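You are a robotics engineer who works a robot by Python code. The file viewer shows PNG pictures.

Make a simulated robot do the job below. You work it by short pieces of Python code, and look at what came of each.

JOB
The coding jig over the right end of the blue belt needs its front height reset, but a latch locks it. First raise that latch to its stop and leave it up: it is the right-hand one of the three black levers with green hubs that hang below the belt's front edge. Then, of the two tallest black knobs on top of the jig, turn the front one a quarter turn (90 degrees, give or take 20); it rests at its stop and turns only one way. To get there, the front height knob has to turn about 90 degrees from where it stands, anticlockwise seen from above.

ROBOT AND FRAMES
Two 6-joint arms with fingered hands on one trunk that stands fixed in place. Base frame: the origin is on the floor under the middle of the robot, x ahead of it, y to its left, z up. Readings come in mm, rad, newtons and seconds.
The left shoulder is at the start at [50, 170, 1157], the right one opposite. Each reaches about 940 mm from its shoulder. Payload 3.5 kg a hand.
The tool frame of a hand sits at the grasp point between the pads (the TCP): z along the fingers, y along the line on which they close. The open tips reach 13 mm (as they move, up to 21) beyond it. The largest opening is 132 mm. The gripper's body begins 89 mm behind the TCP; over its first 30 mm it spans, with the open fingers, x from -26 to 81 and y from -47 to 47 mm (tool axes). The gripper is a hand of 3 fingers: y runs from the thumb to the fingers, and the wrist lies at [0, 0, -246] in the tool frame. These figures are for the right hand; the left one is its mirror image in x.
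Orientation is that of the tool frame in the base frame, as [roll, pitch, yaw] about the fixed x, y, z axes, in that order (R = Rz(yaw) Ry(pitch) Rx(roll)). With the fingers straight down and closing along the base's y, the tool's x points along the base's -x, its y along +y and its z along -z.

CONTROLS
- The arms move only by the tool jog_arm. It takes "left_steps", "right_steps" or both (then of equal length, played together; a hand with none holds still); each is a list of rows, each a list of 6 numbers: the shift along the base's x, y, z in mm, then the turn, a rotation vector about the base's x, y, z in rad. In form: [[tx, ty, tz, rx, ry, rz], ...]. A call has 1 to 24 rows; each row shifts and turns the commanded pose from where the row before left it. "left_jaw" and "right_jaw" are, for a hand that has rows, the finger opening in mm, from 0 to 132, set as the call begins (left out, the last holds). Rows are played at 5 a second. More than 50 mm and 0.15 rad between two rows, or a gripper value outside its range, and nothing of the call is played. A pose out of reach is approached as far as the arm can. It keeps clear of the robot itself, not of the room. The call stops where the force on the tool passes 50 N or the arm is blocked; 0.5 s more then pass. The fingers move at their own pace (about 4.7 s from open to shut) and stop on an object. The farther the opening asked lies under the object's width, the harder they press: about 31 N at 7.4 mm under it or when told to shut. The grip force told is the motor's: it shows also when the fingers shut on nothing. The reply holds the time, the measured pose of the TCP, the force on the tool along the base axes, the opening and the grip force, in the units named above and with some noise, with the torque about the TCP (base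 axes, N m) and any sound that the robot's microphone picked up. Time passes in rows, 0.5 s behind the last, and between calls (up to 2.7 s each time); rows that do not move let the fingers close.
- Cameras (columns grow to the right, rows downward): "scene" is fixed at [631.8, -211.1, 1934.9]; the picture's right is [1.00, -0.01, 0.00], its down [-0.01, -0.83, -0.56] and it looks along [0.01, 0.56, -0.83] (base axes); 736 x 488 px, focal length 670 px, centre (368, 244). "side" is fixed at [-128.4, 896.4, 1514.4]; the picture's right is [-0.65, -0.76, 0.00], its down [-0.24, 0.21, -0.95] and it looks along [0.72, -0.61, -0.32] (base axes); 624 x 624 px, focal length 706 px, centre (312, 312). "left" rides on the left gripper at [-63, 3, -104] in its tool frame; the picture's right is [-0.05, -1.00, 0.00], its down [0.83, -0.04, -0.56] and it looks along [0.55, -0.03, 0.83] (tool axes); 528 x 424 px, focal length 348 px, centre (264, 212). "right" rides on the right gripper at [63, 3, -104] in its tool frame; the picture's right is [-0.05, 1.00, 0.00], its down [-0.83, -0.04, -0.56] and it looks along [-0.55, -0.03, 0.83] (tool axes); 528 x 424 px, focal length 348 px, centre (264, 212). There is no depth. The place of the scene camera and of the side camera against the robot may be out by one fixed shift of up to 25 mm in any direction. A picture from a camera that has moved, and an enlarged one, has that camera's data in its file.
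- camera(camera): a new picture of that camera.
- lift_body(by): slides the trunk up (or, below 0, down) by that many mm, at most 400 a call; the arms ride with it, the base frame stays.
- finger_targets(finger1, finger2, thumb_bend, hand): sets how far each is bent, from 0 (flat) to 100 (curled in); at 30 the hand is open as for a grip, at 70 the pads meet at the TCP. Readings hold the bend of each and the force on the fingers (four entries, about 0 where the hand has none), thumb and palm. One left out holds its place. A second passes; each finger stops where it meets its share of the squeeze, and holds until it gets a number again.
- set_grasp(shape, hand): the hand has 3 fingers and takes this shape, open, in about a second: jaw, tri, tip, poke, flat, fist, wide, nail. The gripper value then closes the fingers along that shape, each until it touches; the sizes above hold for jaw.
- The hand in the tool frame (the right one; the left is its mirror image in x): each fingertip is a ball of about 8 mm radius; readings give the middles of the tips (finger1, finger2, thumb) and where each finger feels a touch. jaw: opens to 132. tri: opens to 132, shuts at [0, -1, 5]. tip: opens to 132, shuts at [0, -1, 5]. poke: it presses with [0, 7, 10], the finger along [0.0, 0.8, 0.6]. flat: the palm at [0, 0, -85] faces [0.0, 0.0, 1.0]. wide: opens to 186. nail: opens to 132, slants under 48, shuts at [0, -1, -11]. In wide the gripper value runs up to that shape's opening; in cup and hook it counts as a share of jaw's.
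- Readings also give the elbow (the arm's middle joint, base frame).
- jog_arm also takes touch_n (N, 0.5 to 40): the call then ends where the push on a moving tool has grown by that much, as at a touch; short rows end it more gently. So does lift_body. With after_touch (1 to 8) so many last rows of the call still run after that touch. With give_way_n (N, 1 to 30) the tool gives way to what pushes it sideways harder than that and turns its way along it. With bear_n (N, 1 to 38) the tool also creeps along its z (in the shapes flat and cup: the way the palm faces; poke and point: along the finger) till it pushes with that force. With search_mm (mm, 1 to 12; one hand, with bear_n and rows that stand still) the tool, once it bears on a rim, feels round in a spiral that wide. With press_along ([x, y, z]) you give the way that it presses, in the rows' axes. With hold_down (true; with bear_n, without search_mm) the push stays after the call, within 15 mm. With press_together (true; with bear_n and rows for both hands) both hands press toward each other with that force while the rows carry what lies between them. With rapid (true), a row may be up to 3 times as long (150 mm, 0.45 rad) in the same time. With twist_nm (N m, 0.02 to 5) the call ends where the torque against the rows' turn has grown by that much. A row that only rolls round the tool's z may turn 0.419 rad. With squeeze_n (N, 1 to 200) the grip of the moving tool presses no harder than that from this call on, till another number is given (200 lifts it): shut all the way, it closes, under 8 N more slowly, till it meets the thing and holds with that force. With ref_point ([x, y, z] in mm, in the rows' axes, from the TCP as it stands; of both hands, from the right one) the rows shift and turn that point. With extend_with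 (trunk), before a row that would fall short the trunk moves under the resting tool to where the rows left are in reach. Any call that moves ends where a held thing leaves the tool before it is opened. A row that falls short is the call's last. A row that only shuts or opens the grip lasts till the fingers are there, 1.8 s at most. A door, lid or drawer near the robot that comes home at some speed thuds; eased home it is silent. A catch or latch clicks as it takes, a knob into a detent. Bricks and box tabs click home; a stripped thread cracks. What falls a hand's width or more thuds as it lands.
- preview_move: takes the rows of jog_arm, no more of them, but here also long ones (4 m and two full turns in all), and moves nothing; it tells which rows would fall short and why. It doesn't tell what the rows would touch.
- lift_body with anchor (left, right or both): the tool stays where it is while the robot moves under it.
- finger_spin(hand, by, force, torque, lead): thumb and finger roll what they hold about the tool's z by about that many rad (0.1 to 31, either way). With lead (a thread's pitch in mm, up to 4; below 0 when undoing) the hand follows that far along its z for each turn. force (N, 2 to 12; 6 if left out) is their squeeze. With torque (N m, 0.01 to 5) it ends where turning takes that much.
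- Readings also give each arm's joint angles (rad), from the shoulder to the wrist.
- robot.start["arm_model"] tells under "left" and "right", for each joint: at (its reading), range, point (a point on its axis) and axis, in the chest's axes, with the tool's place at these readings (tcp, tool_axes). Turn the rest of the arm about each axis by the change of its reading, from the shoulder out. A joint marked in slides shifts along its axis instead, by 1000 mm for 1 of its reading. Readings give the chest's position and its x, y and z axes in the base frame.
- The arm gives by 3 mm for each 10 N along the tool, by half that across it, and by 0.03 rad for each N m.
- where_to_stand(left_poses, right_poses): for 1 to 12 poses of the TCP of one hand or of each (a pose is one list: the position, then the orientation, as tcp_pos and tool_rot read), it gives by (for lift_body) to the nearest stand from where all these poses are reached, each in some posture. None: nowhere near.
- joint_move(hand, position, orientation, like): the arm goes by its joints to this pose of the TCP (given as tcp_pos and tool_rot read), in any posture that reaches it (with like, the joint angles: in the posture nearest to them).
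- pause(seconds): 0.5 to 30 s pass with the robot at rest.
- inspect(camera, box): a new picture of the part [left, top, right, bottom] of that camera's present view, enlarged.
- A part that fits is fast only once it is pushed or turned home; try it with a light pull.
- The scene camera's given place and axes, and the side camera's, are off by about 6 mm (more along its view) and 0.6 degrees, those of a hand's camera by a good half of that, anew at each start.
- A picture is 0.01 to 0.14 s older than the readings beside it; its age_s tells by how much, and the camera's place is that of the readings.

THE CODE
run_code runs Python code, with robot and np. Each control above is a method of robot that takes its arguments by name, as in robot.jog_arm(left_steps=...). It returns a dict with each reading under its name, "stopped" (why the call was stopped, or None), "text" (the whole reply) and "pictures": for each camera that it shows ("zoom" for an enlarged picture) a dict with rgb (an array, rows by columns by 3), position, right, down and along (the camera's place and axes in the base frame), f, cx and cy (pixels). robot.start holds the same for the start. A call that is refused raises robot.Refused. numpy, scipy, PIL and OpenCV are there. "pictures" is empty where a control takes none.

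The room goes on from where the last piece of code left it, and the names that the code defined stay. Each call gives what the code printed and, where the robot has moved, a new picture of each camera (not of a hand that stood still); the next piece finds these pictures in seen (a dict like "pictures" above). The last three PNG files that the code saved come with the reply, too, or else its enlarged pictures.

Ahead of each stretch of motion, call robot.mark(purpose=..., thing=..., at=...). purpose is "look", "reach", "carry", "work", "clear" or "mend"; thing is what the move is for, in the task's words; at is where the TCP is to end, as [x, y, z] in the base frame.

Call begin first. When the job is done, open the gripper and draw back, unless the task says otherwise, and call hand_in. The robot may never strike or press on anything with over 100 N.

Request:
begin()

```text
The code runs in /workdir/runs/start0.
time_s: 0.0
left_tcp_pos: [316.9, 639.6, 1091.4]
left_tool_rot: [3.141, 0.0, 3.141]
left_contact_force: [0.2, 0.0, -0.3]
left_torque: [0.01, 0.01, 0.03]
left_width: 131.8
left_finger_force: 0.0
left_shape: jaw
left_bend: [30.0, 30.0, 30.0]
left_finger forces: [0.0, 0.0, 0.0, 0.1, 0.0, 0.0]
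left_fingertips: [[-11.3, 74.1, 5.1], [11.4, 74.3, 4.9], [0.0, -75.3, 4.5]]
left_joint angles: [1.054, 1.895, 0.0, 0.15, 0.0, -1.895, 0.518]
left_elbow: [269.6, 553.4, 1308.9]
right_tcp_pos: [661.9, -12.6, 1080.6]
right_tool_rot: [-3.141, 0.0, -3.141]
right_contact_force: [-0.4, 0.6, 0.2]
right_torque: [0.01, 0.0, 0.0]
right_width: 131.7
right_finger_force: 0.1
right_shape: jaw
right_bend: [30.0, 30.0, 30.0]
right_finger forces: [0.0, 0.1, 0.0, 0.0, 0.0, 0.0]
right_fingertips: [[12.4, 73.9, 5.5], [-11.4, 73.9, 4.2], [-0.4, -74.8, 3.9]]
right_joint angles: [-0.25, 1.833, 0.0, 0.234, 0.0, -1.833, -1.321]
right_elbow: [569.2, -39.3, 1299.9]
trunk travel left (down, up): [-642.0, 68.0]
chest position: [-0.2, 1.0, 1156.4]
chest axes: [[1.0, 0.0, 0.0], [0.0, 1.0, -0.0007], [0.0, 0.0007, 1.0]]
at 0 s; pictures: scene, right, left, side
```

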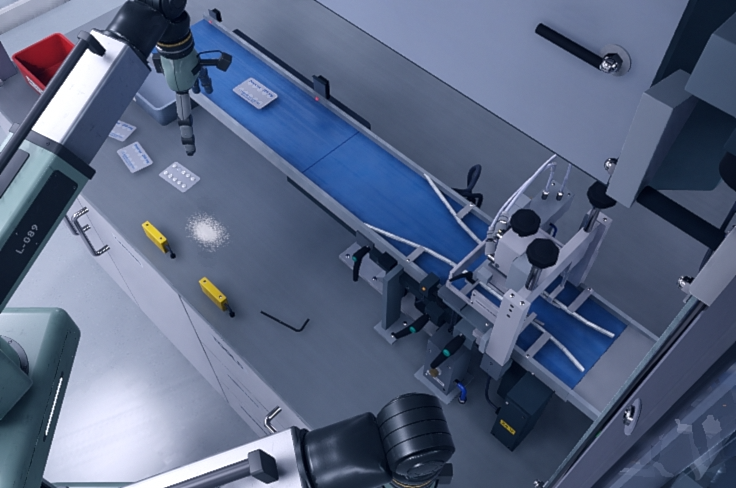

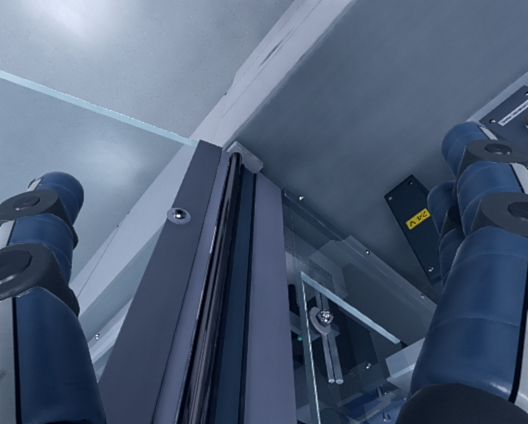

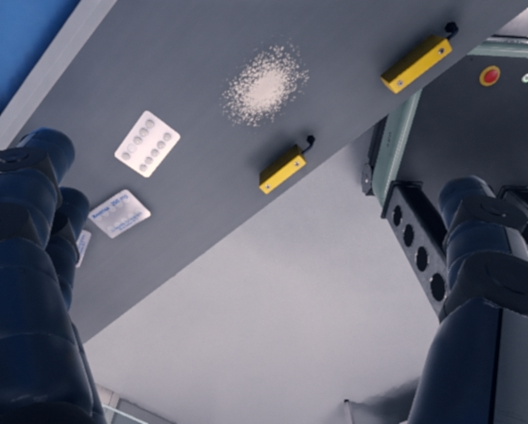

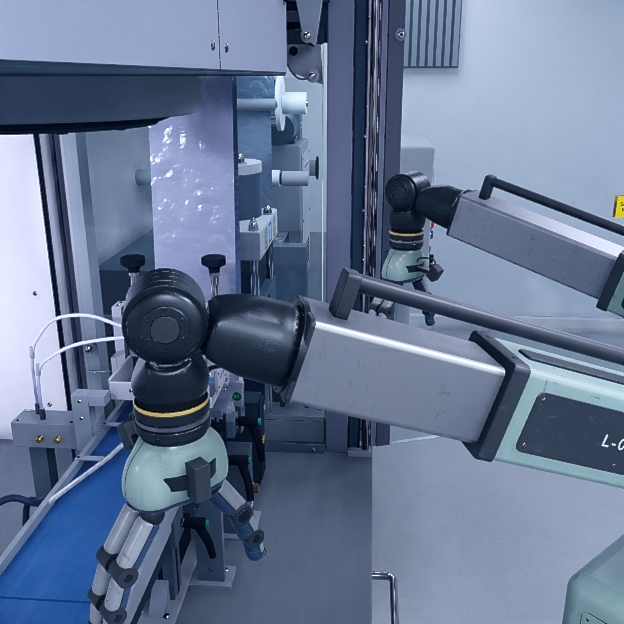

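```python
import json
from PIL import Image
print(robot.start.keys())
print(robot.start['arm_model'])
r=robot.inspect(camera='scene', box=[330,230,500,420]); print(r['text'])
z1=r['pictures']['zoom']; Image.fromarray(z1['rgb']).save('a.png')
r=robot.inspect(camera='scene', box=[470,150,640,330]); z2=r['pictures']['zoom']; Image.fromarray(z2['rgb']).save('b.png')
r=robot.inspect(camera='side', box=[150,380,330,600]); z3=r['pictures']['zoom']; Image.fromarray(z3['rgb']).save('c.png')
for z in (z1,z2,z3): print({k:(v if k!='rgb' else v.shape) for k,v in z.items()})
```

```text
dict_keys(['stopped', 'text', 'time_s', 'left_tcp_pos', 'left_tool_rot', 'left_contact_force', 'left_torque', 'left_width', 'left_finger_force', 'left_shape', 'left_bend', 'left_finger forces', 'left_fingertips', 'left_joint angles', 'left_elbow', 'right_tcp_pos', 'right_tool_rot', 'right_contact_force', 'right_torque', 'right_width', 'right_finger_force', 'right_shape', 'right_bend', 'right_finger forces', 'right_fingertips', 'right_joint angles', 'right_elbow', 'trunk travel left (down, up)', 'chest position', 'chest axes', 'pictures', 'arm_model'])
{'left': {'at': [1.05331, 1.89595, 0.00017, 0.14923, 0.0, -1.89595, 0.51749], 'range': [[-1.8675, 1.8675], [0.66323, 2.40855], [0.0, 0.0], [0.0, 0.27925], [-2.86234, 2.86234], [-2.00713, 2.00713], [-3.00197, 3.00197]], 'point': [[50.0, 169.3, -129.2], [50.0, 169.2, 0.8], [190.6, 416.2, 96.8], [269.9, 555.5, 151.0], [269.9, 555.5, 151.0], [316.8, 637.8, 183.0], [316.8, 637.9, 118.0]], 'axis': [[0.0, -0.0007, 1.0], [0.8691, -0.4947, -0.0003], [0.0, 0.0, 0.0], [0.4687, 0.8233, 0.3201], [-0.4687, -0.8233, -0.3201], [0.8691, -0.4947, -0.0004], [0.0, -0.0008, 1.0]], 'slides': [False, False, False, True, False, False, False], 'tcp': [316.8, 638.0, -63.3], 'tool_axes':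 [[-1.0, -0.0001, 0.0], [-0.0001, 1.0, 0.0008], [0.0, 0.0008, -1.0]]}, 'right': {'at': [-0.24993, 1.83329, 0.0, 0.2344, 0.0, -1.83329, -1.32087], 'range': [[-1.8675, 1.8675], [0.66323, 2.40855], [0.0, 0.0], [0.0, 0.27925], [-2.86234, 2.86234], [-2.00713, 2.00713], [-3.00197, 3.00197]], 'point': [[50.0, -170.7, -129.4], [50.0, -170.8, 0.6], [330.7, -99.2, 78.5], [568.8, -38.5, 144.6], [568.8, -38.5, 144.6], [662.3, -14.6, 170.5], [662.3, -14.6, 105.5]], 'axis': [[0.0, 0.0007, -1.0], [0.2474, -0.9689, -0.0007], [0.0, 0.0, 0.0], [0.9357, 0.2387, 0.2597], [0.9357, 0.2387, 0.2597], [0.2474, -0.9689, -0.0006], [0.0, 0.0006, -1.0]], 'slides': [False, False, False, True, False, False, False], 'tcp': [662.3, -14.5, -75.8], 'tool_axes': [[-1.0, 0.0, 0.0], [0.0, 1.0, 0.0006], [0.0, 0.0006, -1.0]]}}
2.57 times; it has an f, cx and cy of its own
{'position': array([ 631.8, -211.1, 1934.9]), 'right': array([ 0.9999, -0.0103,  0.    ]), 'down': array([-0.0085, -0.8251, -0.5649]), 'along': array([ 0.0058,  0.5648, -0.8252]), 'f': 1721.8, 'cx': 247.3, 'cy': 36.0, 'age_s': 0.114, 'rgb': (488, 736, 3)}
{'position': array([ 631.8, -211.1, 1934.9]), 'right': array([ 0.9999, -0.0103,  0.    ]), 'down': array([-0.0085, -0.8251, -0.5649]), 'along': array([ 0.0058,  0.5648, -0.8252]), 'f': 1817.5, 'cx': -139.0, 'cy': 254.8, 'age_s': 0.114, 'rgb': (488, 736, 3)}
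{'position': array([-128.4,  896.4, 1514.4]), 'right': array([-0.6455, -0.7638,  0.    ]), 'down': array([-0.2447,  0.2068, -0.9473]), 'along': array([ 0.7236, -0.6114, -0.3203]), 'f': 2001.8, 'cx': 516.2, 'cy': -192.9, 'age_s': 0.109, 'rgb': (624, 624, 3)}
at 0 s; pictures: a.png, b.png, c.png
```

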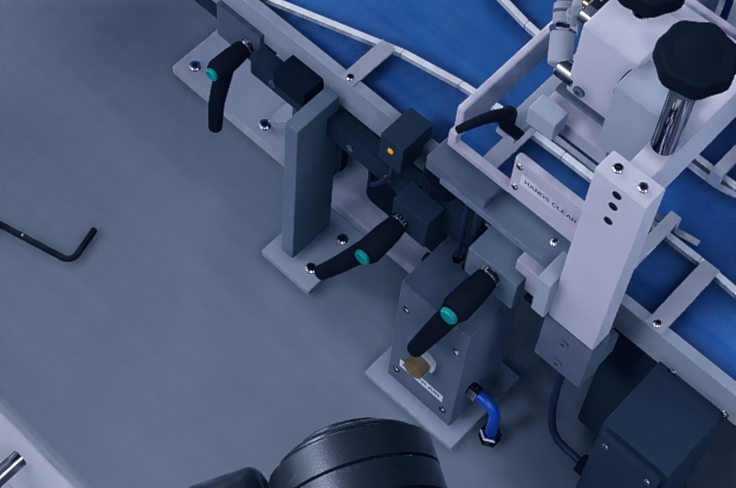

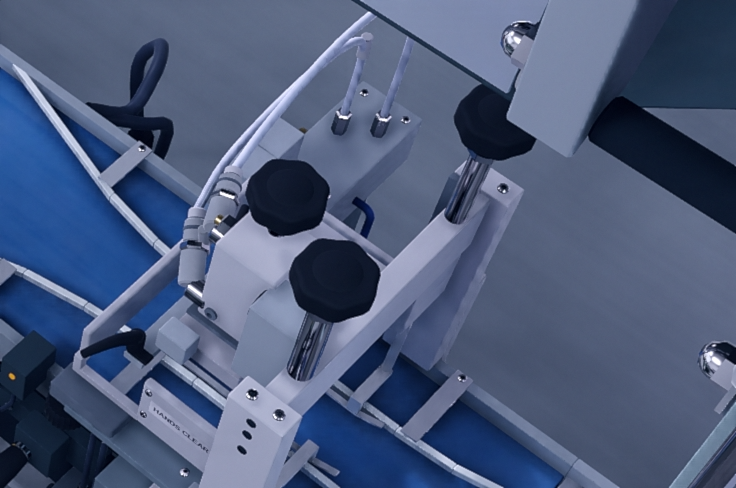

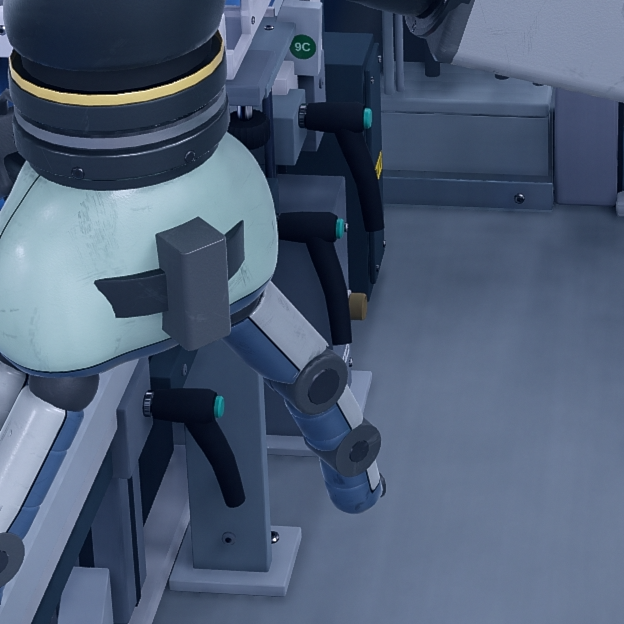

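```python
def ray(p,u,v):
    d=np.array(p['along'])+np.array(p['right'])*(u-p['cx'])/p['f']+np.array(p['down'])*(v-p['cy'])/p['f']
    return np.array(p['position'],float), d/np.linalg.norm(d)
def tri(*rays):
    A=np.zeros((3,3));b=np.zeros(3)
    for o,d in rays:
        M=np.eye(3)-np.outer(d,d);A+=M;b+=M@o
    x=np.linalg.solve(A,b)
    return x,[round(float(np.linalg.norm(np.cross(x-o,d))),1) for o,d in rays]
def proj(p,X):
    d=np.array(X,float)-np.array(p['position']);z=d@np.array(p['along'])
    return np.array([p['cx']+p['f']*(d@np.array(p['right']))/z,p['cy']+p['f']*(d@np.array(p['down']))/z]).T
def atz(p,u,v,z):
    o,d=ray(p,u,v);return o+d*(z-o[2])/d[2]
def zoom(cam,box,name):
    z=robot.inspect(camera=cam,box=box)['pictures']['zoom'];Image.fromarray(z['rgb']).save(name);return z
np.set_printoptions(precision=3,suppress=True)
za=zoom('scene',[400,310,490,390],'a.png')
zb=zoom('side',[220,390,324,494],'b.png')
zc=zoom('side',[110,220,250,360],'c.png')
for n,(a,b) in {'L':((212,74),(220,406)),'M':((362,256),(341,228)),'R':((448,316),(367,118)),'Ltip':((216,127),(235,500)),'Mtip':((321,272),(341,340)),'Rtip':((414,350),(374,226))}.items():
    print(n,tri(ray(z1,*a),ray(z3,*b)))
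```

```text
L (array([614.996, 459.243, 910.759]), [2.1, 2.1])
M (array([714.825, 314.008, 911.235]), [2.3, 2.3])
R (array([765.237, 256.411, 942.304]), [3.4, 3.4])
Ltip (array([617.015, 452.254, 850.001]), [2.2, 2.2])
Mtip (array([691.056, 331.518, 855.074]), [3.5, 3.5])
Rtip (array([750.041, 263.314, 876.692]), [4.1, 4.1])
at 0 s; pictures: a.png, b.png, c.png
```

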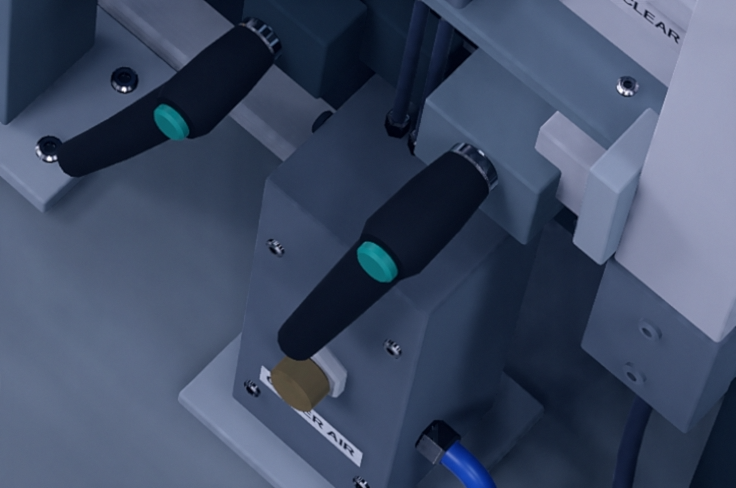

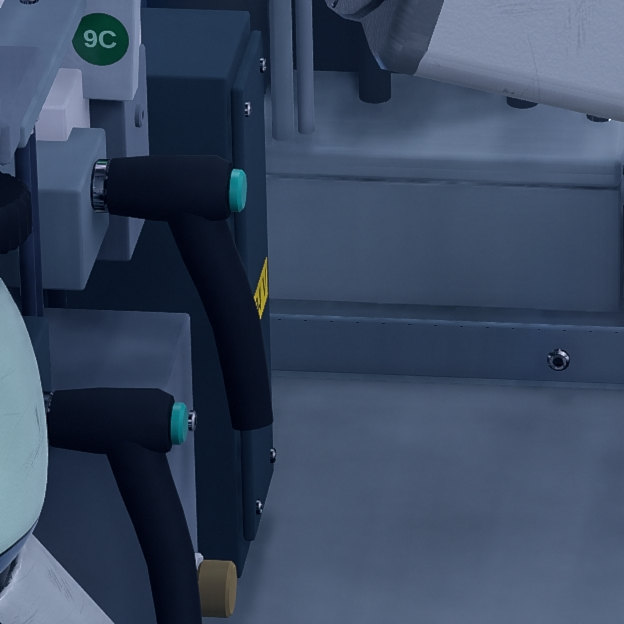

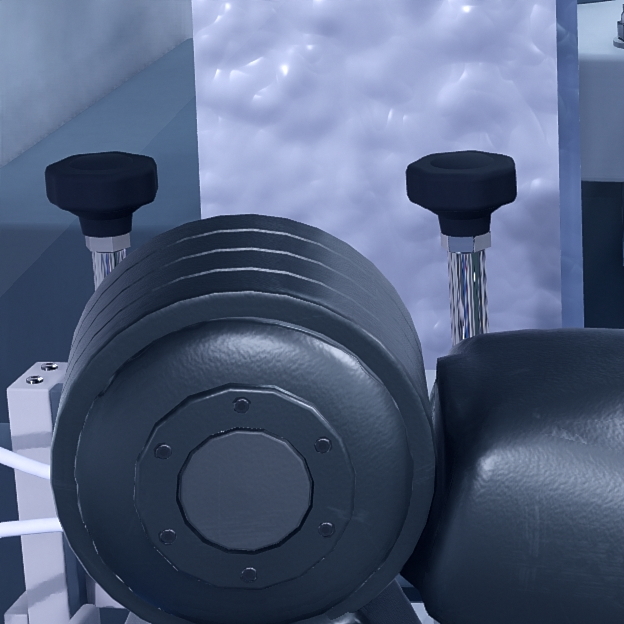

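```python
S=robot.start['pictures']['scene'];D=robot.start['pictures']['side'];RC=robot.start['pictures']['right'];LC=robot.start['pictures']['left']
print('hub',tri(ray(za,376,262),ray(zb,241,190)))
print('hubbase',tri(ray(za,474,167),ray(zb,100,185)))
print('tip',tri(ray(za,296,345),ray(zb,252,427)))
print('brass',tri(ray(za,296,386),ray(zb,232,589)))
print('knobF',tri(ray(z2,335,271),ray(zc,461,161)))
print('knobB',tri(ray(z2,497,113),ray(zc,102,162)))
from scipy.spatial.transform import Rotation as Rot
def Rm(rpy): return Rot.from_euler('xyz',rpy).as_matrix()
st=robot.start
for h in('left','right'):
    R=Rm(st[h+'_tool_rot']);p=np.array(st[h+'_tcp_pos'])
    for t in st[h+'_fingertips']:
        X=p+R@np.array(t);print(h,X,proj(S,X),proj(D,X),proj(z3,X))
zd=zoom('scene',[150,50,260,170],'a.png')
ze=zoom('side',[340,230,460,350],'b.png')
zf=zoom('scene',[480,240,736,488],'c.png')
for h in('left','right'):
    R=Rm(st[h+'_tool_rot']);p=np.array(st[h+'_tcp_pos'])
    for t in st[h+'_fingertips']:
        X=p+R@np.array(t);print(h,X,proj(zd,X),proj(ze,X))
```

```text
hub (array([764.941, 255.84 , 942.463]), [2.6, 2.6])
hubbase (array([793.962, 284.342, 941.734]), [3.3, 3.3])
tip (array([750.377, 263.519, 873.949]), [3.5, 3.5])
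brass (array([753.724, 272.006, 822.522]), [1.6, 1.6])
knobF (array([ 864.631,  271.363, 1218.979]), [4.1, 4.1])
knobB (array([ 963.586,  370.322, 1215.092]), [4.4, 4.4])
left [ 328.244  713.696 1086.344] [196.088  89.623] [122.872 623.903] [-20.208 691.723]
left [ 305.544  713.91  1086.544] [183.595  89.548] [135.462 639.902] [ 15.501 737.101]
left [ 316.855  564.303 1086.855] [177.431 150.724] [276.02  554.362] [414.152 494.491]
right [ 649.456   61.289 1075.056] [379.528 446.502] [390.913 342.895] [ 740.014 -105.274]
right [ 673.256   61.304 1076.356] [398.037 445.982] [381.021 338.43 ] [ 711.958 -117.939]
right [ 662.344  -87.402 1076.744] [393.213 573.474] [441.466 321.479] [ 883.392 -166.015]
left [ 328.244  713.696 1086.344] [331.813 161.12 ] [-1129.024  2048.223]
left [ 305.544  713.91  1086.544] [281.013 160.815] [-1063.557  2131.418]
left [ 316.855  564.303 1086.855] [255.948 409.59 ] [-332.69  1686.627]
right [ 649.456   61.289 1075.056] [1077.78 1612.38] [264.729 587.048]
right [ 673.256   61.304 1076.356] [1153.044 1610.265] [213.293 563.83 ]
right [ 662.344  -87.402 1076.744] [1133.43  2128.715] [527.591 475.69 ]
at 0 s; pictures: a.png, b.png, c.png
```

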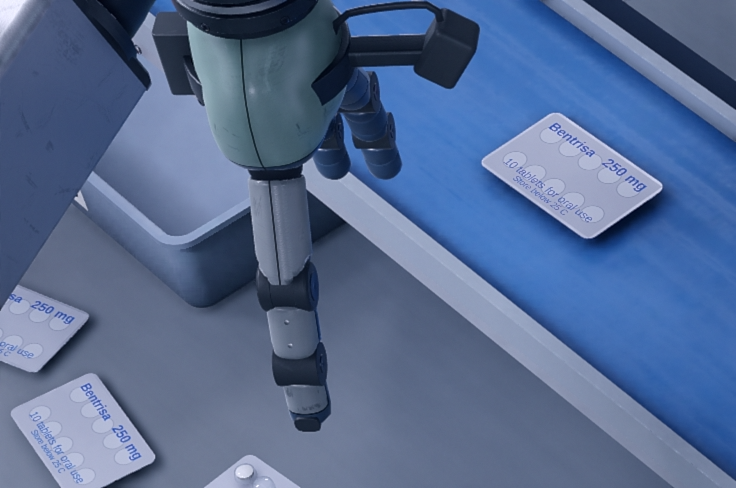

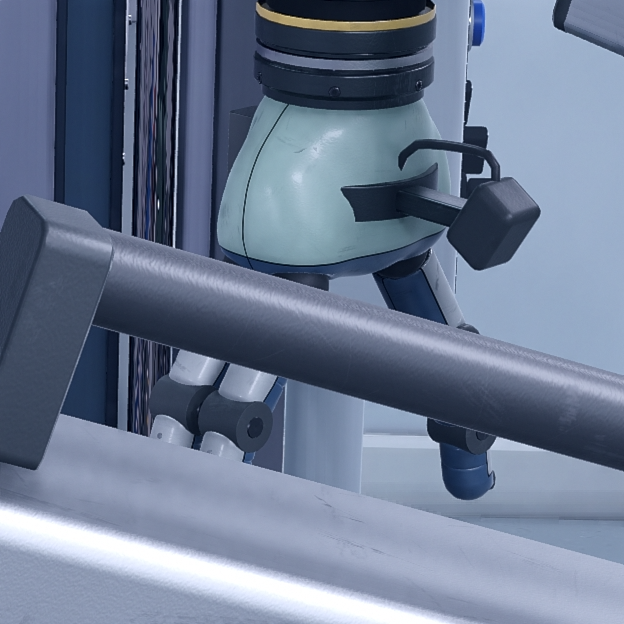

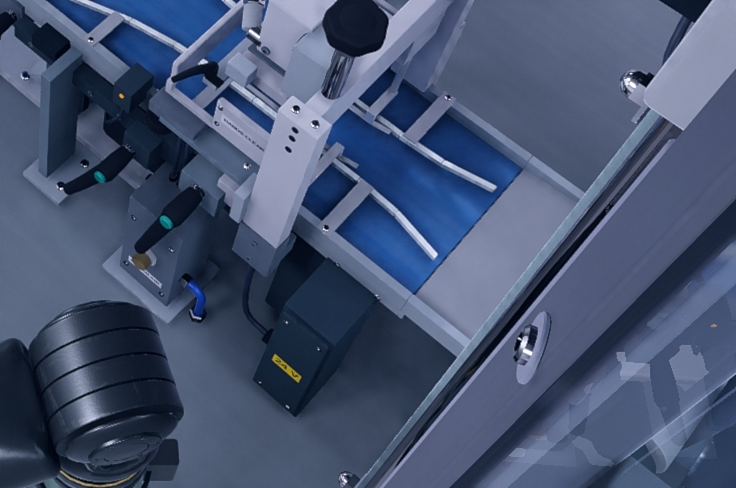

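```python
zg=zoom('scene',[100,100,260,330],'a.png')
zh=zoom('side',[130,0,430,300],'b.png')
zi=zoom('scene',[520,0,736,300],'c.png')
```

```text
at 0 s; pictures: a.png, b.png, c.png
```

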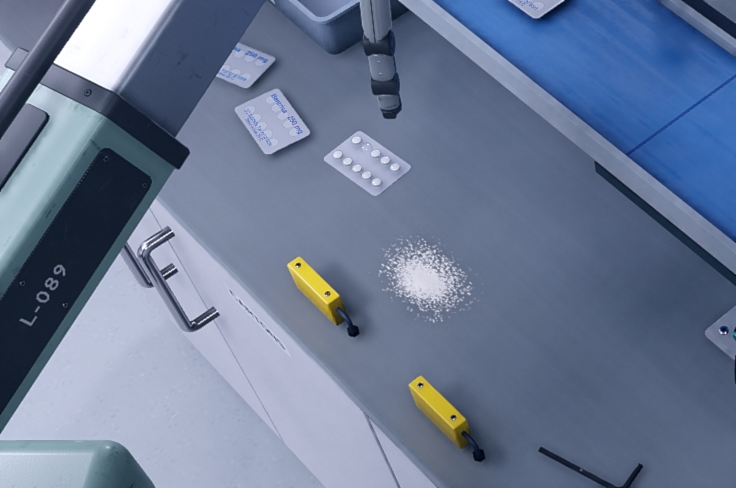

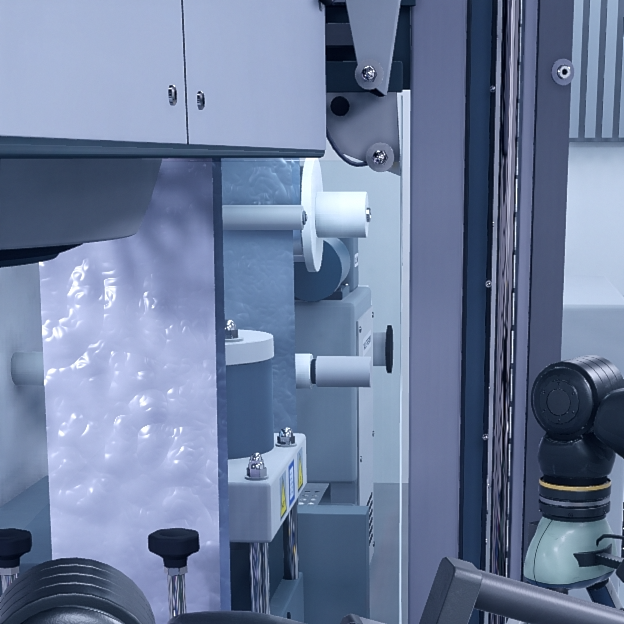

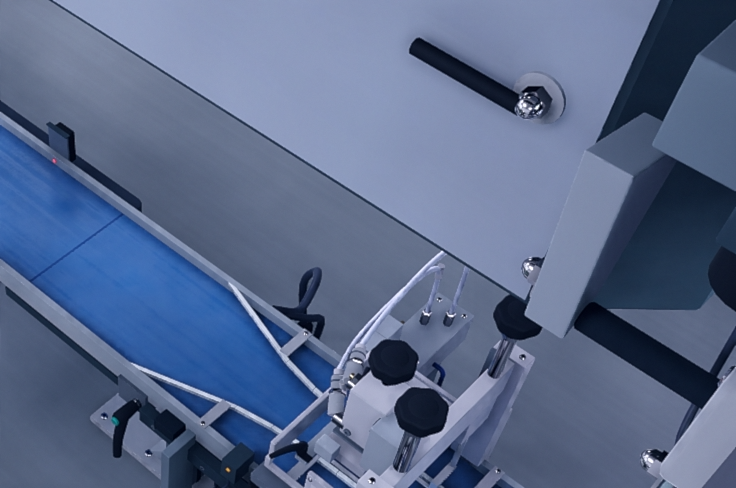

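```python
zj=zoom('right',[350,150,500,300],'a.png')
zk=zoom('side',[250,380,470,520],'b.png')
zl=zoom('scene',[470,370,570,460],'c.png')
```

```text
at 0 s; pictures: a.png, b.png, c.png
```

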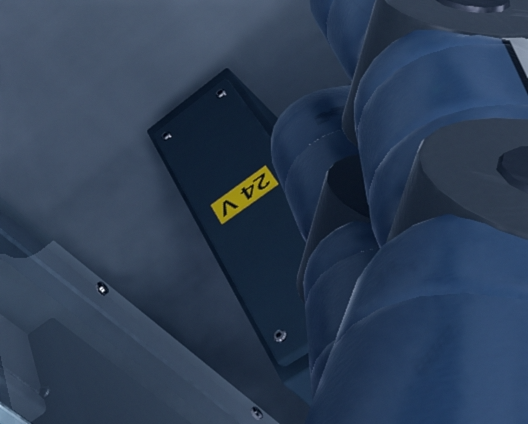

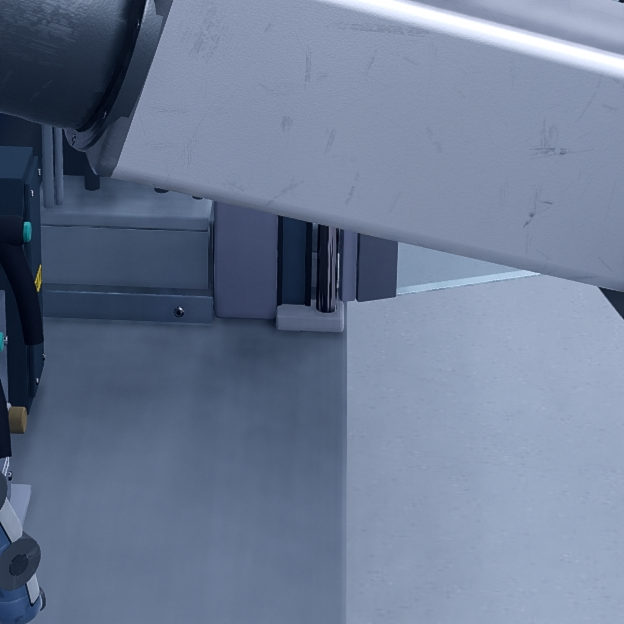

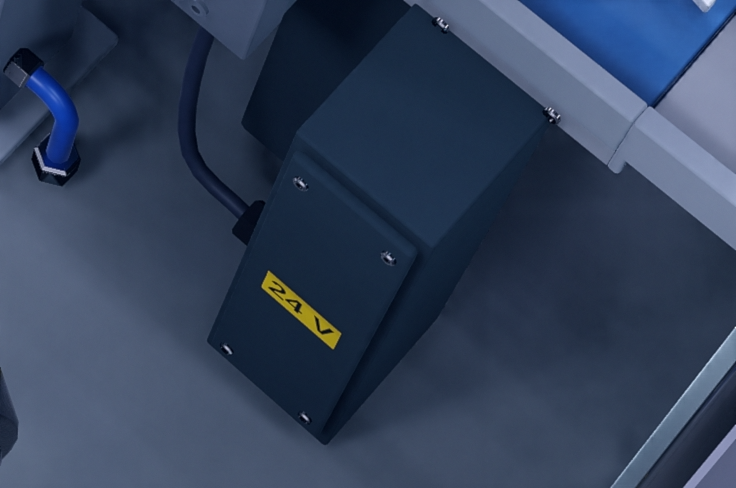

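```python
from scipy.optimize import least_squares
OBS=[] # (cam, pic, name, u, v, sigma px)
KNOWN={}
def ob(cam,p,d,s=1.5):
    for n,(u,v) in d.items(): OBS.append((cam,p,n,u,v,s))
for h in('left','right'):
    R=Rm(st[h+'_tool_rot']);p=np.array(st[h+'_tcp_pos'])
    for i,t in enumerate(st[h+'_fingertips']): KNOWN[h+str(i)]=p+R@np.array(t)
ob('scene',zd,{'left0':(384,161),'left1':(333,161),'left2':(307,406)},5)
ob('side',z3,{'left2':(351,489)},4); ob('side',ze,{'right2':(465,477)},4)
ob('scene',zl,{'vTL':(300,183),'vTR':(388,258),'vBL':(226,349),'vBR':(305,417)},2)
ob('right',zj,{'vBL':(222,94),'vBR':(167,135),'vTR':(280,335)},1.5)
ob('side',zb,{'vTL':(247,109),'vTR':(263,65),'vBL':(258,507),'vBR':(272,455)},2)
ob('scene',zg,{'y1a':(298,265),'y1b':(328,293),'y2a':(420,385),'y2b':(453,417),'b1':(367,163),'b2':(273,121)},1.5)
ob('left',LC,{'y1a':(269,186),'y1b':(295,165),'y2a':(398,83),'y2b':(441,51),'b1':(147,144),'b2':(120,214)},1.5)
ob('scene',za,{'hub':(375,263),'hubbase':(474,167),'brass':(294,388),'hubM':(170,122)},3);ob('side',zb,{'hub':(242,190),'hubbase':(100,185),'brass':(232,589),'hubM':(183,423)},3)
ob('scene',za,{'tip':(296,343)},6);ob('side',zb,{'tip':(252,426)},6)
ob('scene',z1,{'hubL':(212,74)});ob('side',z3,{'hubL':(221,406)})
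ob('scene',z2,{'kF':(336,270),'kB':(497,113)},3);ob('side',zc,{'kF':(461,161),'kB':(102,162)},3)
CAMS=['scene','side','left','right']
def corr(cam,p,x=None):
    x=CAL if x is None else x
    i=CAMS.index(cam);c=x[3+6*i:9+6*i]
    B=np.array([p['right'],p['down'],p['along']]).T
    B2=B@Rot.from_rotvec(c[3:]).as_matrix()
    q=dict(p);q['position']=np.array(p['position'])+B@c[:3]+(x[:3] if i<2 else 0)
    q['right'],q['down'],q['along']=B2.T
    return q
CAL=np.zeros(27)
def BA(verbose=True):
    global CAL,PTS
    names=sorted({o[2] for o in OBS if o[2] not in KNOWN})
    names=[n for n in names if sum(o[2]==n for o in OBS)>1]
    X0=[tri(*[ray(corr(o[0],o[1]),o[3],o[4]) for o in OBS if o[2]==n])[0] for n in names]
    use=[o for o in OBS if o[2] in KNOWN or o[2] in names]
    def f(x):
        P=dict(KNOWN);P.update({n:x[27+3*i:30+3*i] for i,n in enumerate(names)})
        r=[];cache={}
        for cam,p,n,u,v,s in use:
            if id(p) not in cache: cache[id(p)]=corr(cam,p,x)
            r+=list((proj(cache[id(p)],P[n])-[u,v])/s)
        r+=list(x[:3]/15)
        for i in range(4):
            k=1 if i<2 else .55
            r+=list(x[3+6*i:6+6*i]/(k*np.array([4,4,7])))+list(x[6+6*i:9+6*i]/(k*.007))
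        return np.array(r)
    s=least_squares(f,np.r_[CAL,np.ravel(X0)],x_scale='jac')
    CAL=s.x[:27];PTS={n:s.x[27+3*i:30+3*i] for i,n in enumerate(names)}
    if verbose:
        print('cost',s.cost,'shift',CAL[:3]);print(CAL[3:].reshape(4,6))
        rr=s.fun[:2*len(use)].reshape(-1,2)
        for o,e in zip(use,rr):
            if np.abs(e).max()>1.8: print('res',o[0],o[2],e*o[5])
        for n in names: print(n,PTS[n].round(1))
BA()
cS=lambda p:corr('scene',p);cD=lambda p:corr('side',p);cR=lambda p:corr('right',p);cL=lambda p:corr('left',p)
print('door strip bottom',tri(ray(cR(RC),200,140),ray(cD(zk),396,297)))
print('hinge base',tri(ray(cR(RC),236,143),ray(cD(zk),343,315)))
print('glass',atz(cR(RC),0,75,780),atz(cR(RC),195,143,780),atz(cD(zk),535,273,780),atz(cD(zk),398,291,780))
```

```text
cost 7.489286594787331 shift [-13.705 -10.201   0.82 ]
[[-0.616 -1.154 -1.589  0.004 -0.005 -0.003]
 [ 1.298  0.769  2.797  0.     0.003  0.   ]
 [-0.132  0.79   0.349 -0.001 -0.    -0.   ]
 [-0.743  1.61  -2.783 -0.002 -0.003 -0.001]]
b1 [183.4 793.3 746.7]
b2 [ 73.7 845.  758.5]
brass [732.  263.4 829.5]
hub [743.7 247.1 948.3]
hubL [593.5 449.7 918. ]
hubM [693.5 304.9 917.3]
hubbase [772.6 275.7 947.7]
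kB [ 942.   360.4 1219.6]
kF [ 844.4  262.2 1222.9]
tip [729.1 255.3 881. ]
vBL [839.8 174.5 770.5]
vBR [862.4 151.8 770.5]
vTL [839.6 174.9 914.1]
vTR [862.4 151.7 913.5]
y1a [150.1 624.4 788.8]
y1b [183.8 592.3 786. ]
y2a [289.6 485.8 784.1]
y2b [325.5 449.3 786.3]
door strip bottom (array([ 763.686, -101.624,  768.717]), [0.6, 0.6])
hinge base (array([772.162, -56.036, 766.275]), [0.6, 0.6])
glass [ 672.112 -309.391  780.   ] [ 763.351 -105.618  780.   ] [ 706.806 -193.151  780.   ] [754.585 -94.526 780.   ]
at 0 s; pictures: none, as the robot has not moved
```

```python
nv=np.array([1,1,0])/2**.5;rv=np.array([1,-1,0])/2**.5;Z=np.array([0,0,1.])
def B(n,r,z): return n*nv+r*rv+z*Z
def toB(X): X=np.array(X);return np.array([X@nv,X@rv,X[2]]).round(1)
print('airbox top corner R',toB(tri(ray(cS(za),428,318),ray(cD(zb),190,315))[0]))
print('airbox screw',[toB(tri(ray(cS(za),*a),ray(cD(zb),191,420))[0]) for a in [(275,247),(392,348)]],[tri(ray(cS(za),*a),ray(cD(zb),191,420))[1] for a in [(275,247),(392,348)]])
print('block corner',toB(tri(ray(cS(za),560,178),ray(cD(zb),105,129))[0]))
AM=st['arm_model']
def FK(h,q,chest):
    m=AM[h];T=np.eye(4);pts=[]
    for i in range(7):
        a=np.array(m['axis'][i]);p=np.array(m['point'][i]);d=q[i]-m['at'][i];M=np.eye(4)
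        pts.append((T@np.r_[p,1])[:3]+chest)
        if m['slides'][i]: M[:3,3]=a*d*1000
        elif np.linalg.norm(a)>0:
            R=Rot.from_rotvec(a/np.linalg.norm(a)*d).as_matrix();M[:3,:3]=R;M[:3,3]=p-R@p
        T=T@M
    return (T@np.r_[m['tcp'],1])[:3]+chest, T[:3,:3]@np.array(m['tool_axes']).T, pts
idx=[0,1,3,4,5,6]
def IK(h,p,R,q0,chest):
    def f(x):
        q=np.zeros(7);q[idx]=x;a,b,_=FK(h,q,chest)
        return np.r_[(a-p)/200,Rot.from_matrix(b@R.T).as_rotvec()]
    s=least_squares(f,np.array(q0)[idx]);q=np.zeros(7);q[idx]=s.x
    ok=all(AM[h]['range'][i][0]-1e-6<=q[i]<=AM[h]['range'][i][1]+1e-6 for i in range(7))
    return q,ok and s.cost<1e-6
chest=np.array(st['chest position'])
def rotv(v): return Rot.from_rotvec(v).as_matrix()
R0=np.array([-Z,-rv,nv]).T
print(np.linalg.det(R0))
hub=B(700.6,351.2,948)
# rotation about +n is clockwise seen from the front: down -> left
print(rotv(nv*0.3)@(-Z)@rv)
a0=np.radians(13.5)
def latch_pose(a,n=697,rad=46): 
    Ra=rotv(nv*a);return hub+(n-hub@nv)*nv+Ra@(-Z)*rad, Ra@R0
p0=np.array(st['right_tcp_pos']);Ri=Rm(st['right_tool_rot'])
p1,R1=latch_pose(a0,n=625)
w=Rot.from_matrix(R1@Ri.T).as_rotvec();print(w,np.linalg.norm(w))
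q=st['right_joint angles']
for s in np.linspace(0,1,11):
    p=p0+(p1-p0)*s;R=rotv(w*s)@Ri;q,ok=IK('right',p,R,q,chest);print(round(s,1),q,ok,toB(p),toB(p-246*R[:,2]))
qs=q
for sg in(1,-1):
    q=qs
    for a in np.radians([0,30,60,90,120,150,180]):
        p,R=latch_pose(a0+sg*a);q,ok=IK('right',p,R,q,chest);print(sg,round(np.degrees(a)),q,ok)
```

```text
airbox top corner R [718.3 361.  901.7]
airbox screw [array([709.4, 314.7, 893.9]), array([717.3, 352.9, 871.6])] [[1.4, 1.4], [0.3, 0.3]]
block corner [746.6 372.2 956.7]
0.9999999999999999
-0.2955202066613395
[ 0.776 -1.384  0.431] 1.6446673025025047
0.0 [-0.252  1.833  0.     0.234 -0.001 -1.834 -1.32 ] True [ 459.1  476.9 1080.6] [ 459.2  476.8 1326.6]
0.1 [-0.267  1.813  0.     0.2    0.04  -1.66  -1.34 ] True [ 475.7  463.3 1062.9] [ 438.2  453.5 1305.8]
0.2 [-0.282  1.78   0.     0.166  0.083 -1.475 -1.371] True [ 492.3  449.6 1045.1] [ 417.7  432.  1278.9]
0.3 [-0.297  1.732  0.     0.135  0.132 -1.275 -1.416] True [ 508.9  436.  1027.4] [ 398.7  412.6 1246.1]
0.4 [-0.311  1.668  0.     0.108  0.194 -1.062 -1.481] True [ 525.5  422.4 1009.7] [ 382.3  395.4 1207.9]
0.5 [-0.325  1.586  0.     0.087  0.285 -0.838 -1.582] True [542.1 408.7 991.9] [ 369.3  380.6 1164.8]
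0.6 [-0.339  1.491  0.     0.075  0.446 -0.613 -1.759] True [558.6 395.1 974.2] [ 360.5  368.1 1117.5]
0.7 [-0.355  1.387  0.     0.074  0.782 -0.415 -2.117] True [575.2 381.4 956.5] [ 356.6  358.  1066.7]
0.8 [-0.371  1.282  0.     0.085  1.458 -0.325 -2.819] True [591.8 367.8 938.7] [ 358.1  350.1 1013.5]
0.9 [-0.387  1.185  0.     0.107  2.109 -0.415 -3.501] False [608.4 354.1 921. ] [365.5 344.4 958.6]
1.0 [-0.405  1.1    0.     0.14   2.419 -0.596 -3.846] False [625.  340.5 903.3] [379.  340.5 903.3]
1 0 [-0.452  1.149  0.     0.201  2.439 -0.53  -3.846] False
1 30 [-0.488  1.162  0.     0.19   2.483 -0.5   -3.358] False
1 60 [-0.509  1.191  0.     0.179  2.488 -0.465 -2.83 ] True
1 90 [-0.51   1.228  0.     0.171  2.442 -0.436 -2.255] True
1 120 [-0.49   1.263  0.     0.167  2.353 -0.422 -1.641] True
1 150 [-0.456  1.287  0.     0.169  2.257 -0.431 -1.022] True
1 180 [-0.417  1.292  0.     0.177  2.19  -0.458 -0.436] True
-1 0 [-0.452  1.149  0.     0.201  2.439 -0.53  -3.846] False
-1 30 [-0.413  1.156  0.     0.208  2.372 -0.55  -4.31 ] False
-1 60 [-0.381  1.179  0.     0.21   2.299 -0.555 -4.763] False
-1 90 [-0.363  1.212  0.     0.207  2.233 -0.547 -5.217] False
-1 120 [-0.364  1.248  0.     0.199  2.185 -0.524 -5.685] False
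-1 150 [-0.383  1.277  0.     0.188  2.167 -0.493 -6.181] False
-1 180 [-0.417  1.292  0.     0.177  2.19  -0.458 -6.719] False
at 0 s; pictures: none, as the robot has not moved
```

```python
R0=np.array([Z,rv,nv]).T
p1,R1=latch_pose(a0,n=635)
w=Rot.from_matrix(R1@Ri.T).as_rotvec();print(w,np.linalg.norm(w))
for ww in (w, w-2*np.pi*w/np.linalg.norm(w)):
    q=st['right_joint angles']
    for s in np.linspace(0,1,13):
        p=p0+(p1-p0)*s;R=rotv(ww*s)@Ri;q,ok=IK('right',p,R,q,chest);print(round(s,2),q,ok,toB(p),toB(p-246*R[:,2]),toB(p+R@[81,0,-104]))
    print()
def rows_from(poses):
    return [list(map(float,np.r_[b[0]-a[0],Rot.from_matrix(b[1]@a[1].T).as_rotvec()])) for a,b in zip(poses[:-1],poses[1:])]
```

```text
[ 1.732  0.97  -1.912] 2.75610455276651
0.0 [-0.252  1.833  0.     0.234 -0.001 -1.834 -1.32 ] True [ 459.1  476.9 1080.6] [ 459.2  476.8 1326.6] [ 401.9  419.7 1184.6]
0.08 [-0.217  1.801  0.     0.244  0.166 -1.834 -1.154] True [ 473.8  465.6 1065.8] [ 459.8  503.4 1308.5] [ 420.2  416.5 1175.8]
0.17 [-0.183  1.762  0.     0.247  0.333 -1.806 -0.995] True [ 488.4  454.2 1051. ] [ 455.   526.3 1283.8] [ 436.9  414.7 1165.8]
0.25 [-0.153  1.716  0.     0.245  0.496 -1.753 -0.848] True [ 503.1  442.8 1036.3] [ 445.7  543.6 1253.2] [ 451.8  413.7 1154.1]
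0.33 [-0.129  1.663  0.     0.236  0.652 -1.675 -0.715] True [ 517.7  431.4 1021.5] [ 433.1  553.9 1217.4] [ 464.9  413.  1140.8]
0.42 [-0.113  1.603  0.     0.224  0.803 -1.576 -0.599] True [ 532.4  420.1 1006.7] [ 418.9  556.  1177.4] [ 476.3  411.9 1125.7]
0.5 [-0.107  1.536  0.     0.208  0.95  -1.457 -0.503] True [547.1 408.7 991.9] [ 404.3  549.2 1134.8] [ 486.2  410.1 1108.8]
0.58 [-0.114  1.462  0.     0.191  1.101 -1.32  -0.429] True [561.7 397.3 977.2] [ 391.1  533.3 1090.8] [ 494.8  406.9 1090.3]
0.67 [-0.136  1.385  0.     0.174  1.264 -1.17  -0.381] True [576.4 386.  962.4] [ 380.6  508.5 1047.1] [ 502.4  401.9 1070.3]
0.75 [-0.176  1.306  0.     0.16   1.454 -1.009 -0.367] True [591.  374.6 947.6] [ 374.2  475.4 1005.2] [ 509.4  394.8 1049.1]
0.83 [-0.236  1.229  0.     0.149  1.691 -0.848 -0.4  ] True [605.7 363.2 932.8] [372.9 435.4 966.4] [ 516.3  385.4 1027.1]
0.92 [-0.315  1.161  0.     0.145  2.003 -0.699 -0.504] True [620.3 351.8 918. ] [377.7 389.8 932.1] [ 523.3  373.6 1004.6]
1.0 [-0.412  1.108  0.     0.148  2.422 -0.586 -0.705] True [635.  340.5 903.3] [389.  340.5 903.3] [531.  359.4 982. ]

0.0 [-0.252  1.833  0.     0.234 -0.001 -1.834 -1.32 ] True [ 459.1  476.9 1080.6] [ 459.2  476.8 1326.6] [ 401.9  419.7 1184.6]
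0.08 [-0.357  1.806  0.     0.222 -0.209 -1.748 -1.462] True [ 473.8  465.6 1065.8] [ 482.7  414.6 1306.3] [ 409.7  400.3 1160.8]
0.17 [-0.456  1.762  0.     0.205 -0.408 -1.641 -1.583] True [ 488.4  454.2 1051. ] [ 495.3  353.9 1275.6] [ 415.7  384.5 1136.1]
0.25 [-0.544  1.701  0.     0.185 -0.599 -1.515 -1.683] True [ 503.1  442.8 1036.3] [ 497.2  298.9 1235.7] [ 420.6  372.6 1111.5]
0.33 [-0.617  1.625  0.     0.163 -0.787 -1.372 -1.761] True [ 517.7  431.4 1021.5] [ 489.4  253.4 1188.9] [ 425.3  364.7 1087.7]
0.42 [-0.67   1.537  0.     0.143 -0.981 -1.216 -1.813] True [ 532.4  420.1 1006.7] [ 473.9  220.3 1137.8] [ 430.6  360.4 1065.6]
0.5 [-0.7    1.439  0.     0.125 -1.195 -1.05  -1.834] True [547.1 408.7 991.9] [ 453.3  201.5 1085.7] [ 437.3  359.2 1045.7]
0.58 [-0.704  1.34   0.     0.111 -1.448 -0.882 -1.813] True [561.7 397.3 977.2] [ 430.6  197.6 1035.6] [ 446.2  360.2 1028.6]
0.67 [-0.679  1.247  0.     0.104 -1.769 -0.721 -1.731] True [576.4 386.  962.4] [408.9 208.  990.7] [ 457.6  362.3 1014.3]
0.75 [-0.629  1.171  0.     0.103 -2.195 -0.589 -1.556] True [591.  374.6 947.6] [391.6 230.7 953.6] [ 471.8  364.3 1002.9]
0.83 [-0.558  1.12   0.     0.111 -2.741 -0.513 -1.275] True [605.7 363.2 932.8] [381.1 263.  926. ] [489.  365.2 994.1]
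0.92 [-0.481  1.099  0.     0.126 -3.337 -0.515 -0.954] False [620.3 351.8 918. ] [379.8 301.  909.2] [508.9 363.8 987.4]
1.0 [-0.412  1.108  0.     0.148 -3.861 -0.586 -0.705] False [635.  340.5 903.3] [389.  340.5 903.3] [531.  359.4 982. ]
at 0 s; pictures: none, as the robot has not moved
```

```python
R1d=R1@rotv(Z*-np.pi)
wd=Rot.from_matrix(R1d@Ri.T).as_rotvec()
N=24
wt=np.ones(N);wt[0]=wt[-1]=.6
ss=np.r_[0,np.cumsum(wt)/wt.sum()]
poses=[(p0+(p1-p0)*s,rotv(wd*s)@Ri@rotv(Z*np.pi*s)) for s in ss]
rows=rows_from(poses);print(max(np.linalg.norm(r[3:]) for r in rows))
q=st['right_joint angles']
for p,R in poses[::2]:
    q,ok=IK('right',p,R,q,chest);print(q,ok,toB(p),toB(p-246*R[:,2]),toB(p+R@[81,0,-104]),toB(p+R@[0,-84,0]),toB(p+R@[0,84,0]))
print(robot.preview_move(right_steps=rows)['text'])
```

```text
0.13541083899130235
[-0.252  1.833  0.     0.234 -0.001 -1.834 -1.32 ] True [ 459.1  476.9 1080.6] [ 459.2  476.8 1326.6] [ 401.9  419.7 1184.6] [ 399.8  536.4 1080.6] [ 518.5  417.5 1080.6]
[-0.263  1.821  0.     0.211  0.028 -1.715 -1.116] True [ 471.3  467.5 1068.4] [ 445.4  460.5 1312.9] [ 415.   397.8 1165. ] [ 402.2  515.  1062.4] [ 540.3  420.1 1074.3]
[-0.277  1.796  0.     0.183  0.063 -1.559 -0.867] True [ 486.4  455.8 1053.1] [ 428.3  441.4 1291.7] [ 434.2  374.4 1142.7] [ 410.   486.3 1036.3] [ 562.8  425.2 1069.9]
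[-0.29   1.762  0.     0.155  0.102 -1.393 -0.627] True [ 501.6  444.  1037.8] [ 412.   423.7 1266. ] [ 455.   355.6 1123.7] [ 423.9  456.4 1008.4] [ 579.3  431.6 1067.2]
[-0.303  1.715  0.     0.13   0.146 -1.217 -0.399] True [ 516.7  432.2 1022.5] [ 397.2  407.6 1236.1] [ 475.3  341.4 1108.6] [443.9 426.2 981.1] [ 589.5  438.3 1064. ]
[-0.316  1.657  0.     0.108  0.202 -1.031 -0.188] True [ 531.9  420.5 1007.2] [ 384.4  393.2 1202.2] [ 493.3  331.9 1096.9] [469.4 396.4 956.6] [ 594.4  444.5 1057.9]
[-0.329  1.586  0.     0.091  0.282 -0.837 -0.006] True [547.1 408.7 991.9] [ 374.3  380.6 1164.8] [ 507.7  326.6 1087.3] [498.5 368.  936.8] [ 595.6  449.4 1047.1]
[-0.342  1.505  0.     0.081  0.411 -0.642  0.122] True [562.2 396.9 976.6] [ 367.3  369.7 1124.2] [ 517.7  325.3 1078. ] [529.3 341.4 922.9] [ 595.1  452.5 1030.4]
[-0.356  1.418  0.     0.079  0.651 -0.462  0.136] True [577.4 385.2 961.4] [ 363.9  360.6 1081. ] [ 523.4  327.7 1067. ] [559.4 317.3 915.3] [ 595.4  453.  1007.5]
[-0.37   1.328  0.     0.085  1.125 -0.337 -0.089] True [592.5 373.4 946.1] [ 364.4  353.1 1035.7] [ 525.8  333.3 1052.4] [586.5 296.4 913.2] [598.6 450.4 979. ]
[-0.385  1.242  0.     0.101  1.787 -0.339 -0.505] True [607.7 361.6 930.8] [369.1 347.3 989. ] [ 526.6  341.3 1032.7] [608.9 279.1 915.2] [606.6 444.2 946.4]
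[-0.4    1.163  0.     0.124  2.235 -0.457 -0.71 ] True [622.9 349.9 915.5] [378.3 343.  941.5] [ 527.9  351.  1006.9] [625.7 266.  919.4] [620.1 433.7 911.6]
[-0.412  1.108  0.     0.148  2.422 -0.586 -0.705] True [635.  340.5 903.3] [389.  340.5 903.3] [531.  359.4 982. ] [635.  258.8 922.9] [635.  422.1 883.7]
every row is in reach
right fingertips at the last pose, as now bent (base frame): [[747.0, 157.0, 898.0], [743.0, 161.0, 875.0], [641.0, 261.0, 921.0]]
at 0 s; pictures: scene, side
```

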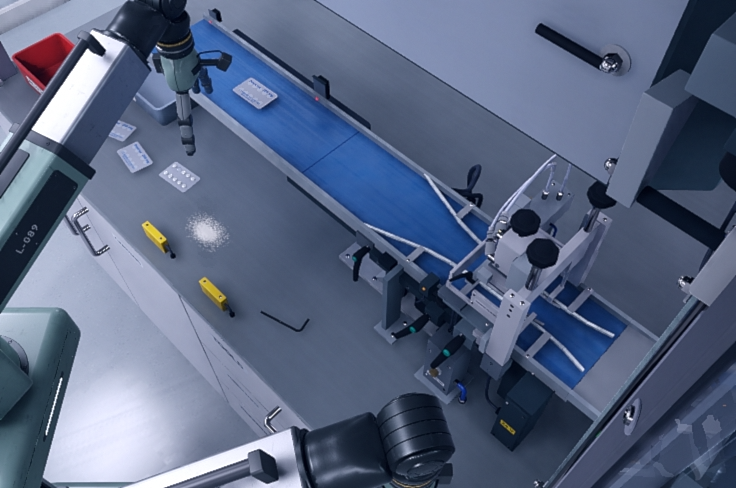

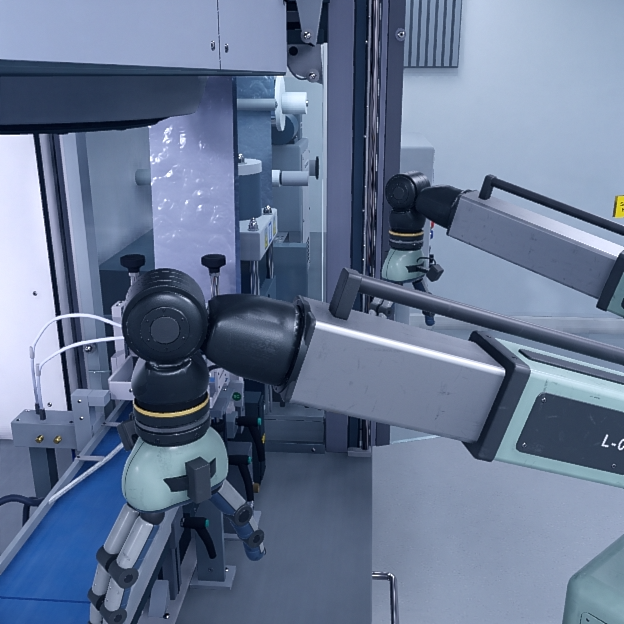

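```python
robot.mark(purpose='reach',thing='latch (right-hand black lever with green hub)',at=latch_pose(a0)[0].round(0).tolist())
res=robot.jog_arm(right_steps=rows,right_jaw=42)
print(res['text'])
cmdR=poses[-1]
```

```text
time_s: 6.0
left_tcp_pos: [316.8, 639.5, 1091.2]
left_tool_rot: [-3.14, 0.0, 3.141]
left_contact_force: [-1.1, -0.1, 1.0]
left_torque: [0.02, -0.03, 0.04]
left_width: 131.8
left_finger_force: 0.1
left_shape: jaw
left_bend: [30.0, 30.0, 30.0]
left_finger forces: [0.0, 0.0, 0.1, 0.1, 0.1, 0.1]
left_fingertips: [[-11.3, 74.1, 5.1], [11.4, 74.3, 4.9], [0.0, -75.3, 4.5]]
left_joint angles: [1.054, 1.895, 0.0, 0.148, 0.0, -1.895, 0.518]
left_elbow: [269.6, 553.4, 1308.9]
right_tcp_pos: [690.9, 206.1, 902.7]
right_tool_rot: [-1.576, -1.332, -0.782]
right_contact_force: [-0.2, 0.0, 0.0]
right_torque: [-0.01, 0.03, 0.04]
right_width: 42.3
right_finger_force: 0.0
right_shape: jaw
right_bend: [57.0, 57.0, 57.0]
right_finger forces: [0.1, 0.0, 0.0, 0.0, 0.0, 0.0]
right_fingertips: [[12.0, 29.0, 4.5], [-12.1, 29.4, 5.2], [0.1, -30.7, 3.9]]
right_joint angles: [-0.41, 1.108, 0.0, 0.147, 2.419, -0.585, -0.7]
right_elbow: [435.9, -4.4, 949.4]
right joints allow a turn about the tool's z of: [3.665, -2.269]
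trunk travel left (down, up): [-642.0, 68.0]
chest position: [-0.3, 1.1, 1156.4]
chest axes: [[1.0, 0.0, 0.0001], [0.0, 1.0, -0.0008], [-0.0001, 0.0008, 1.0]]
at 6 s; pictures: scene, right, side
```

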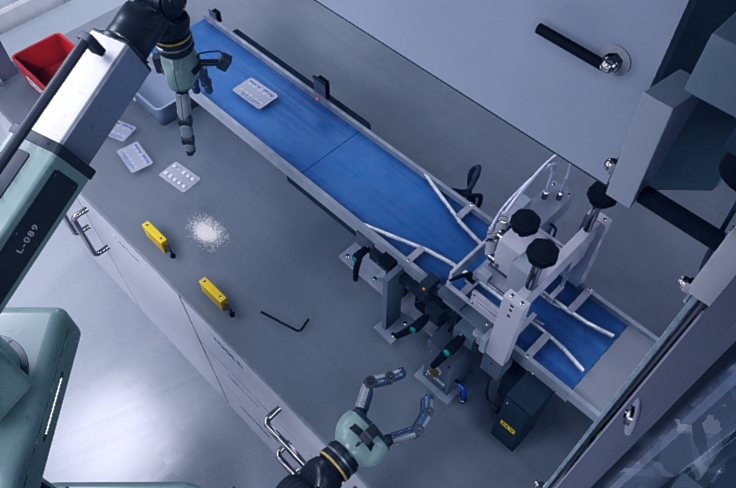

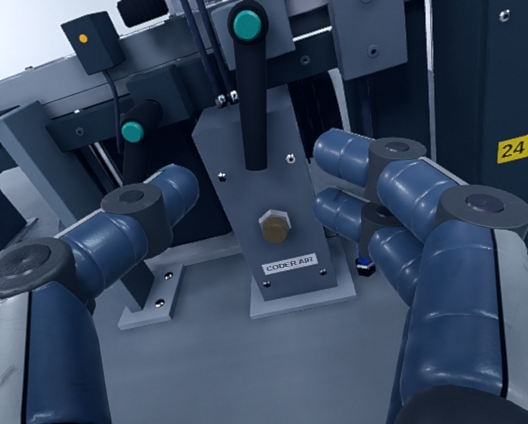

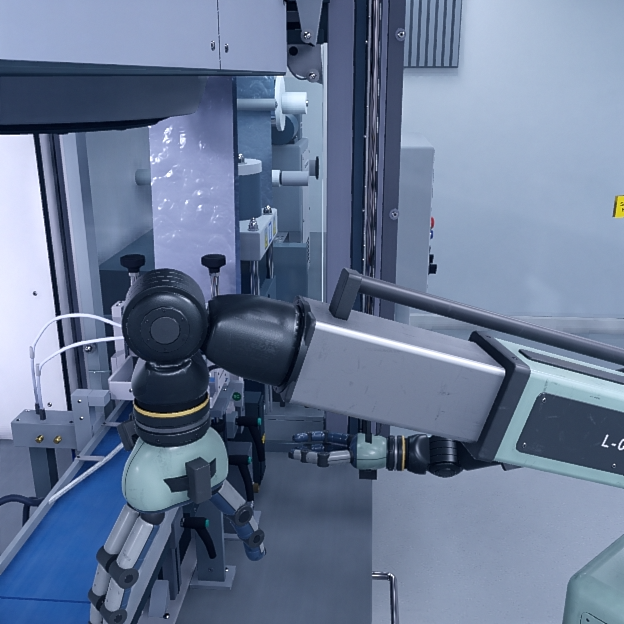

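```python
R2=seen['right'];res2=res
zm=zoom('right',[110,0,410,240],'a.png')
zn=zoom('scene',[360,320,480,440],'b.png')
zo=zoom('side',[225,395,329,499],'c.png')
R=Rm(res['right_tool_rot']);p=np.array(res['right_tcp_pos'])
for i,t in enumerate(res['right_fingertips']):
    X=p+R@np.array(t);KNOWN['rb%d'%i]=X;print(i,proj(cS(zn),X),proj(cD(zo),X),proj(cR(zm),X))
for n in('hub','hubM','tip','brass','hubbase'): print(n,proj(cR(zm),PTS[n]))
```

```text
0 [405.232 318.251] [435.472 256.627] [430.936 261.188]
1 [392.291 330.341] [431.829 336.705] [421.702 362.965]
2 [292.409 215.884] [415.443 354.723] [136.989 329.122]
hub [262.264  38.747]
hubM [ 52.16  229.553]
tip [276.213 296.539]
brass [306.536 411.878]
hubbase [265.421  26.54 ]
at 6 s; pictures: a.png, b.png, c.png
```

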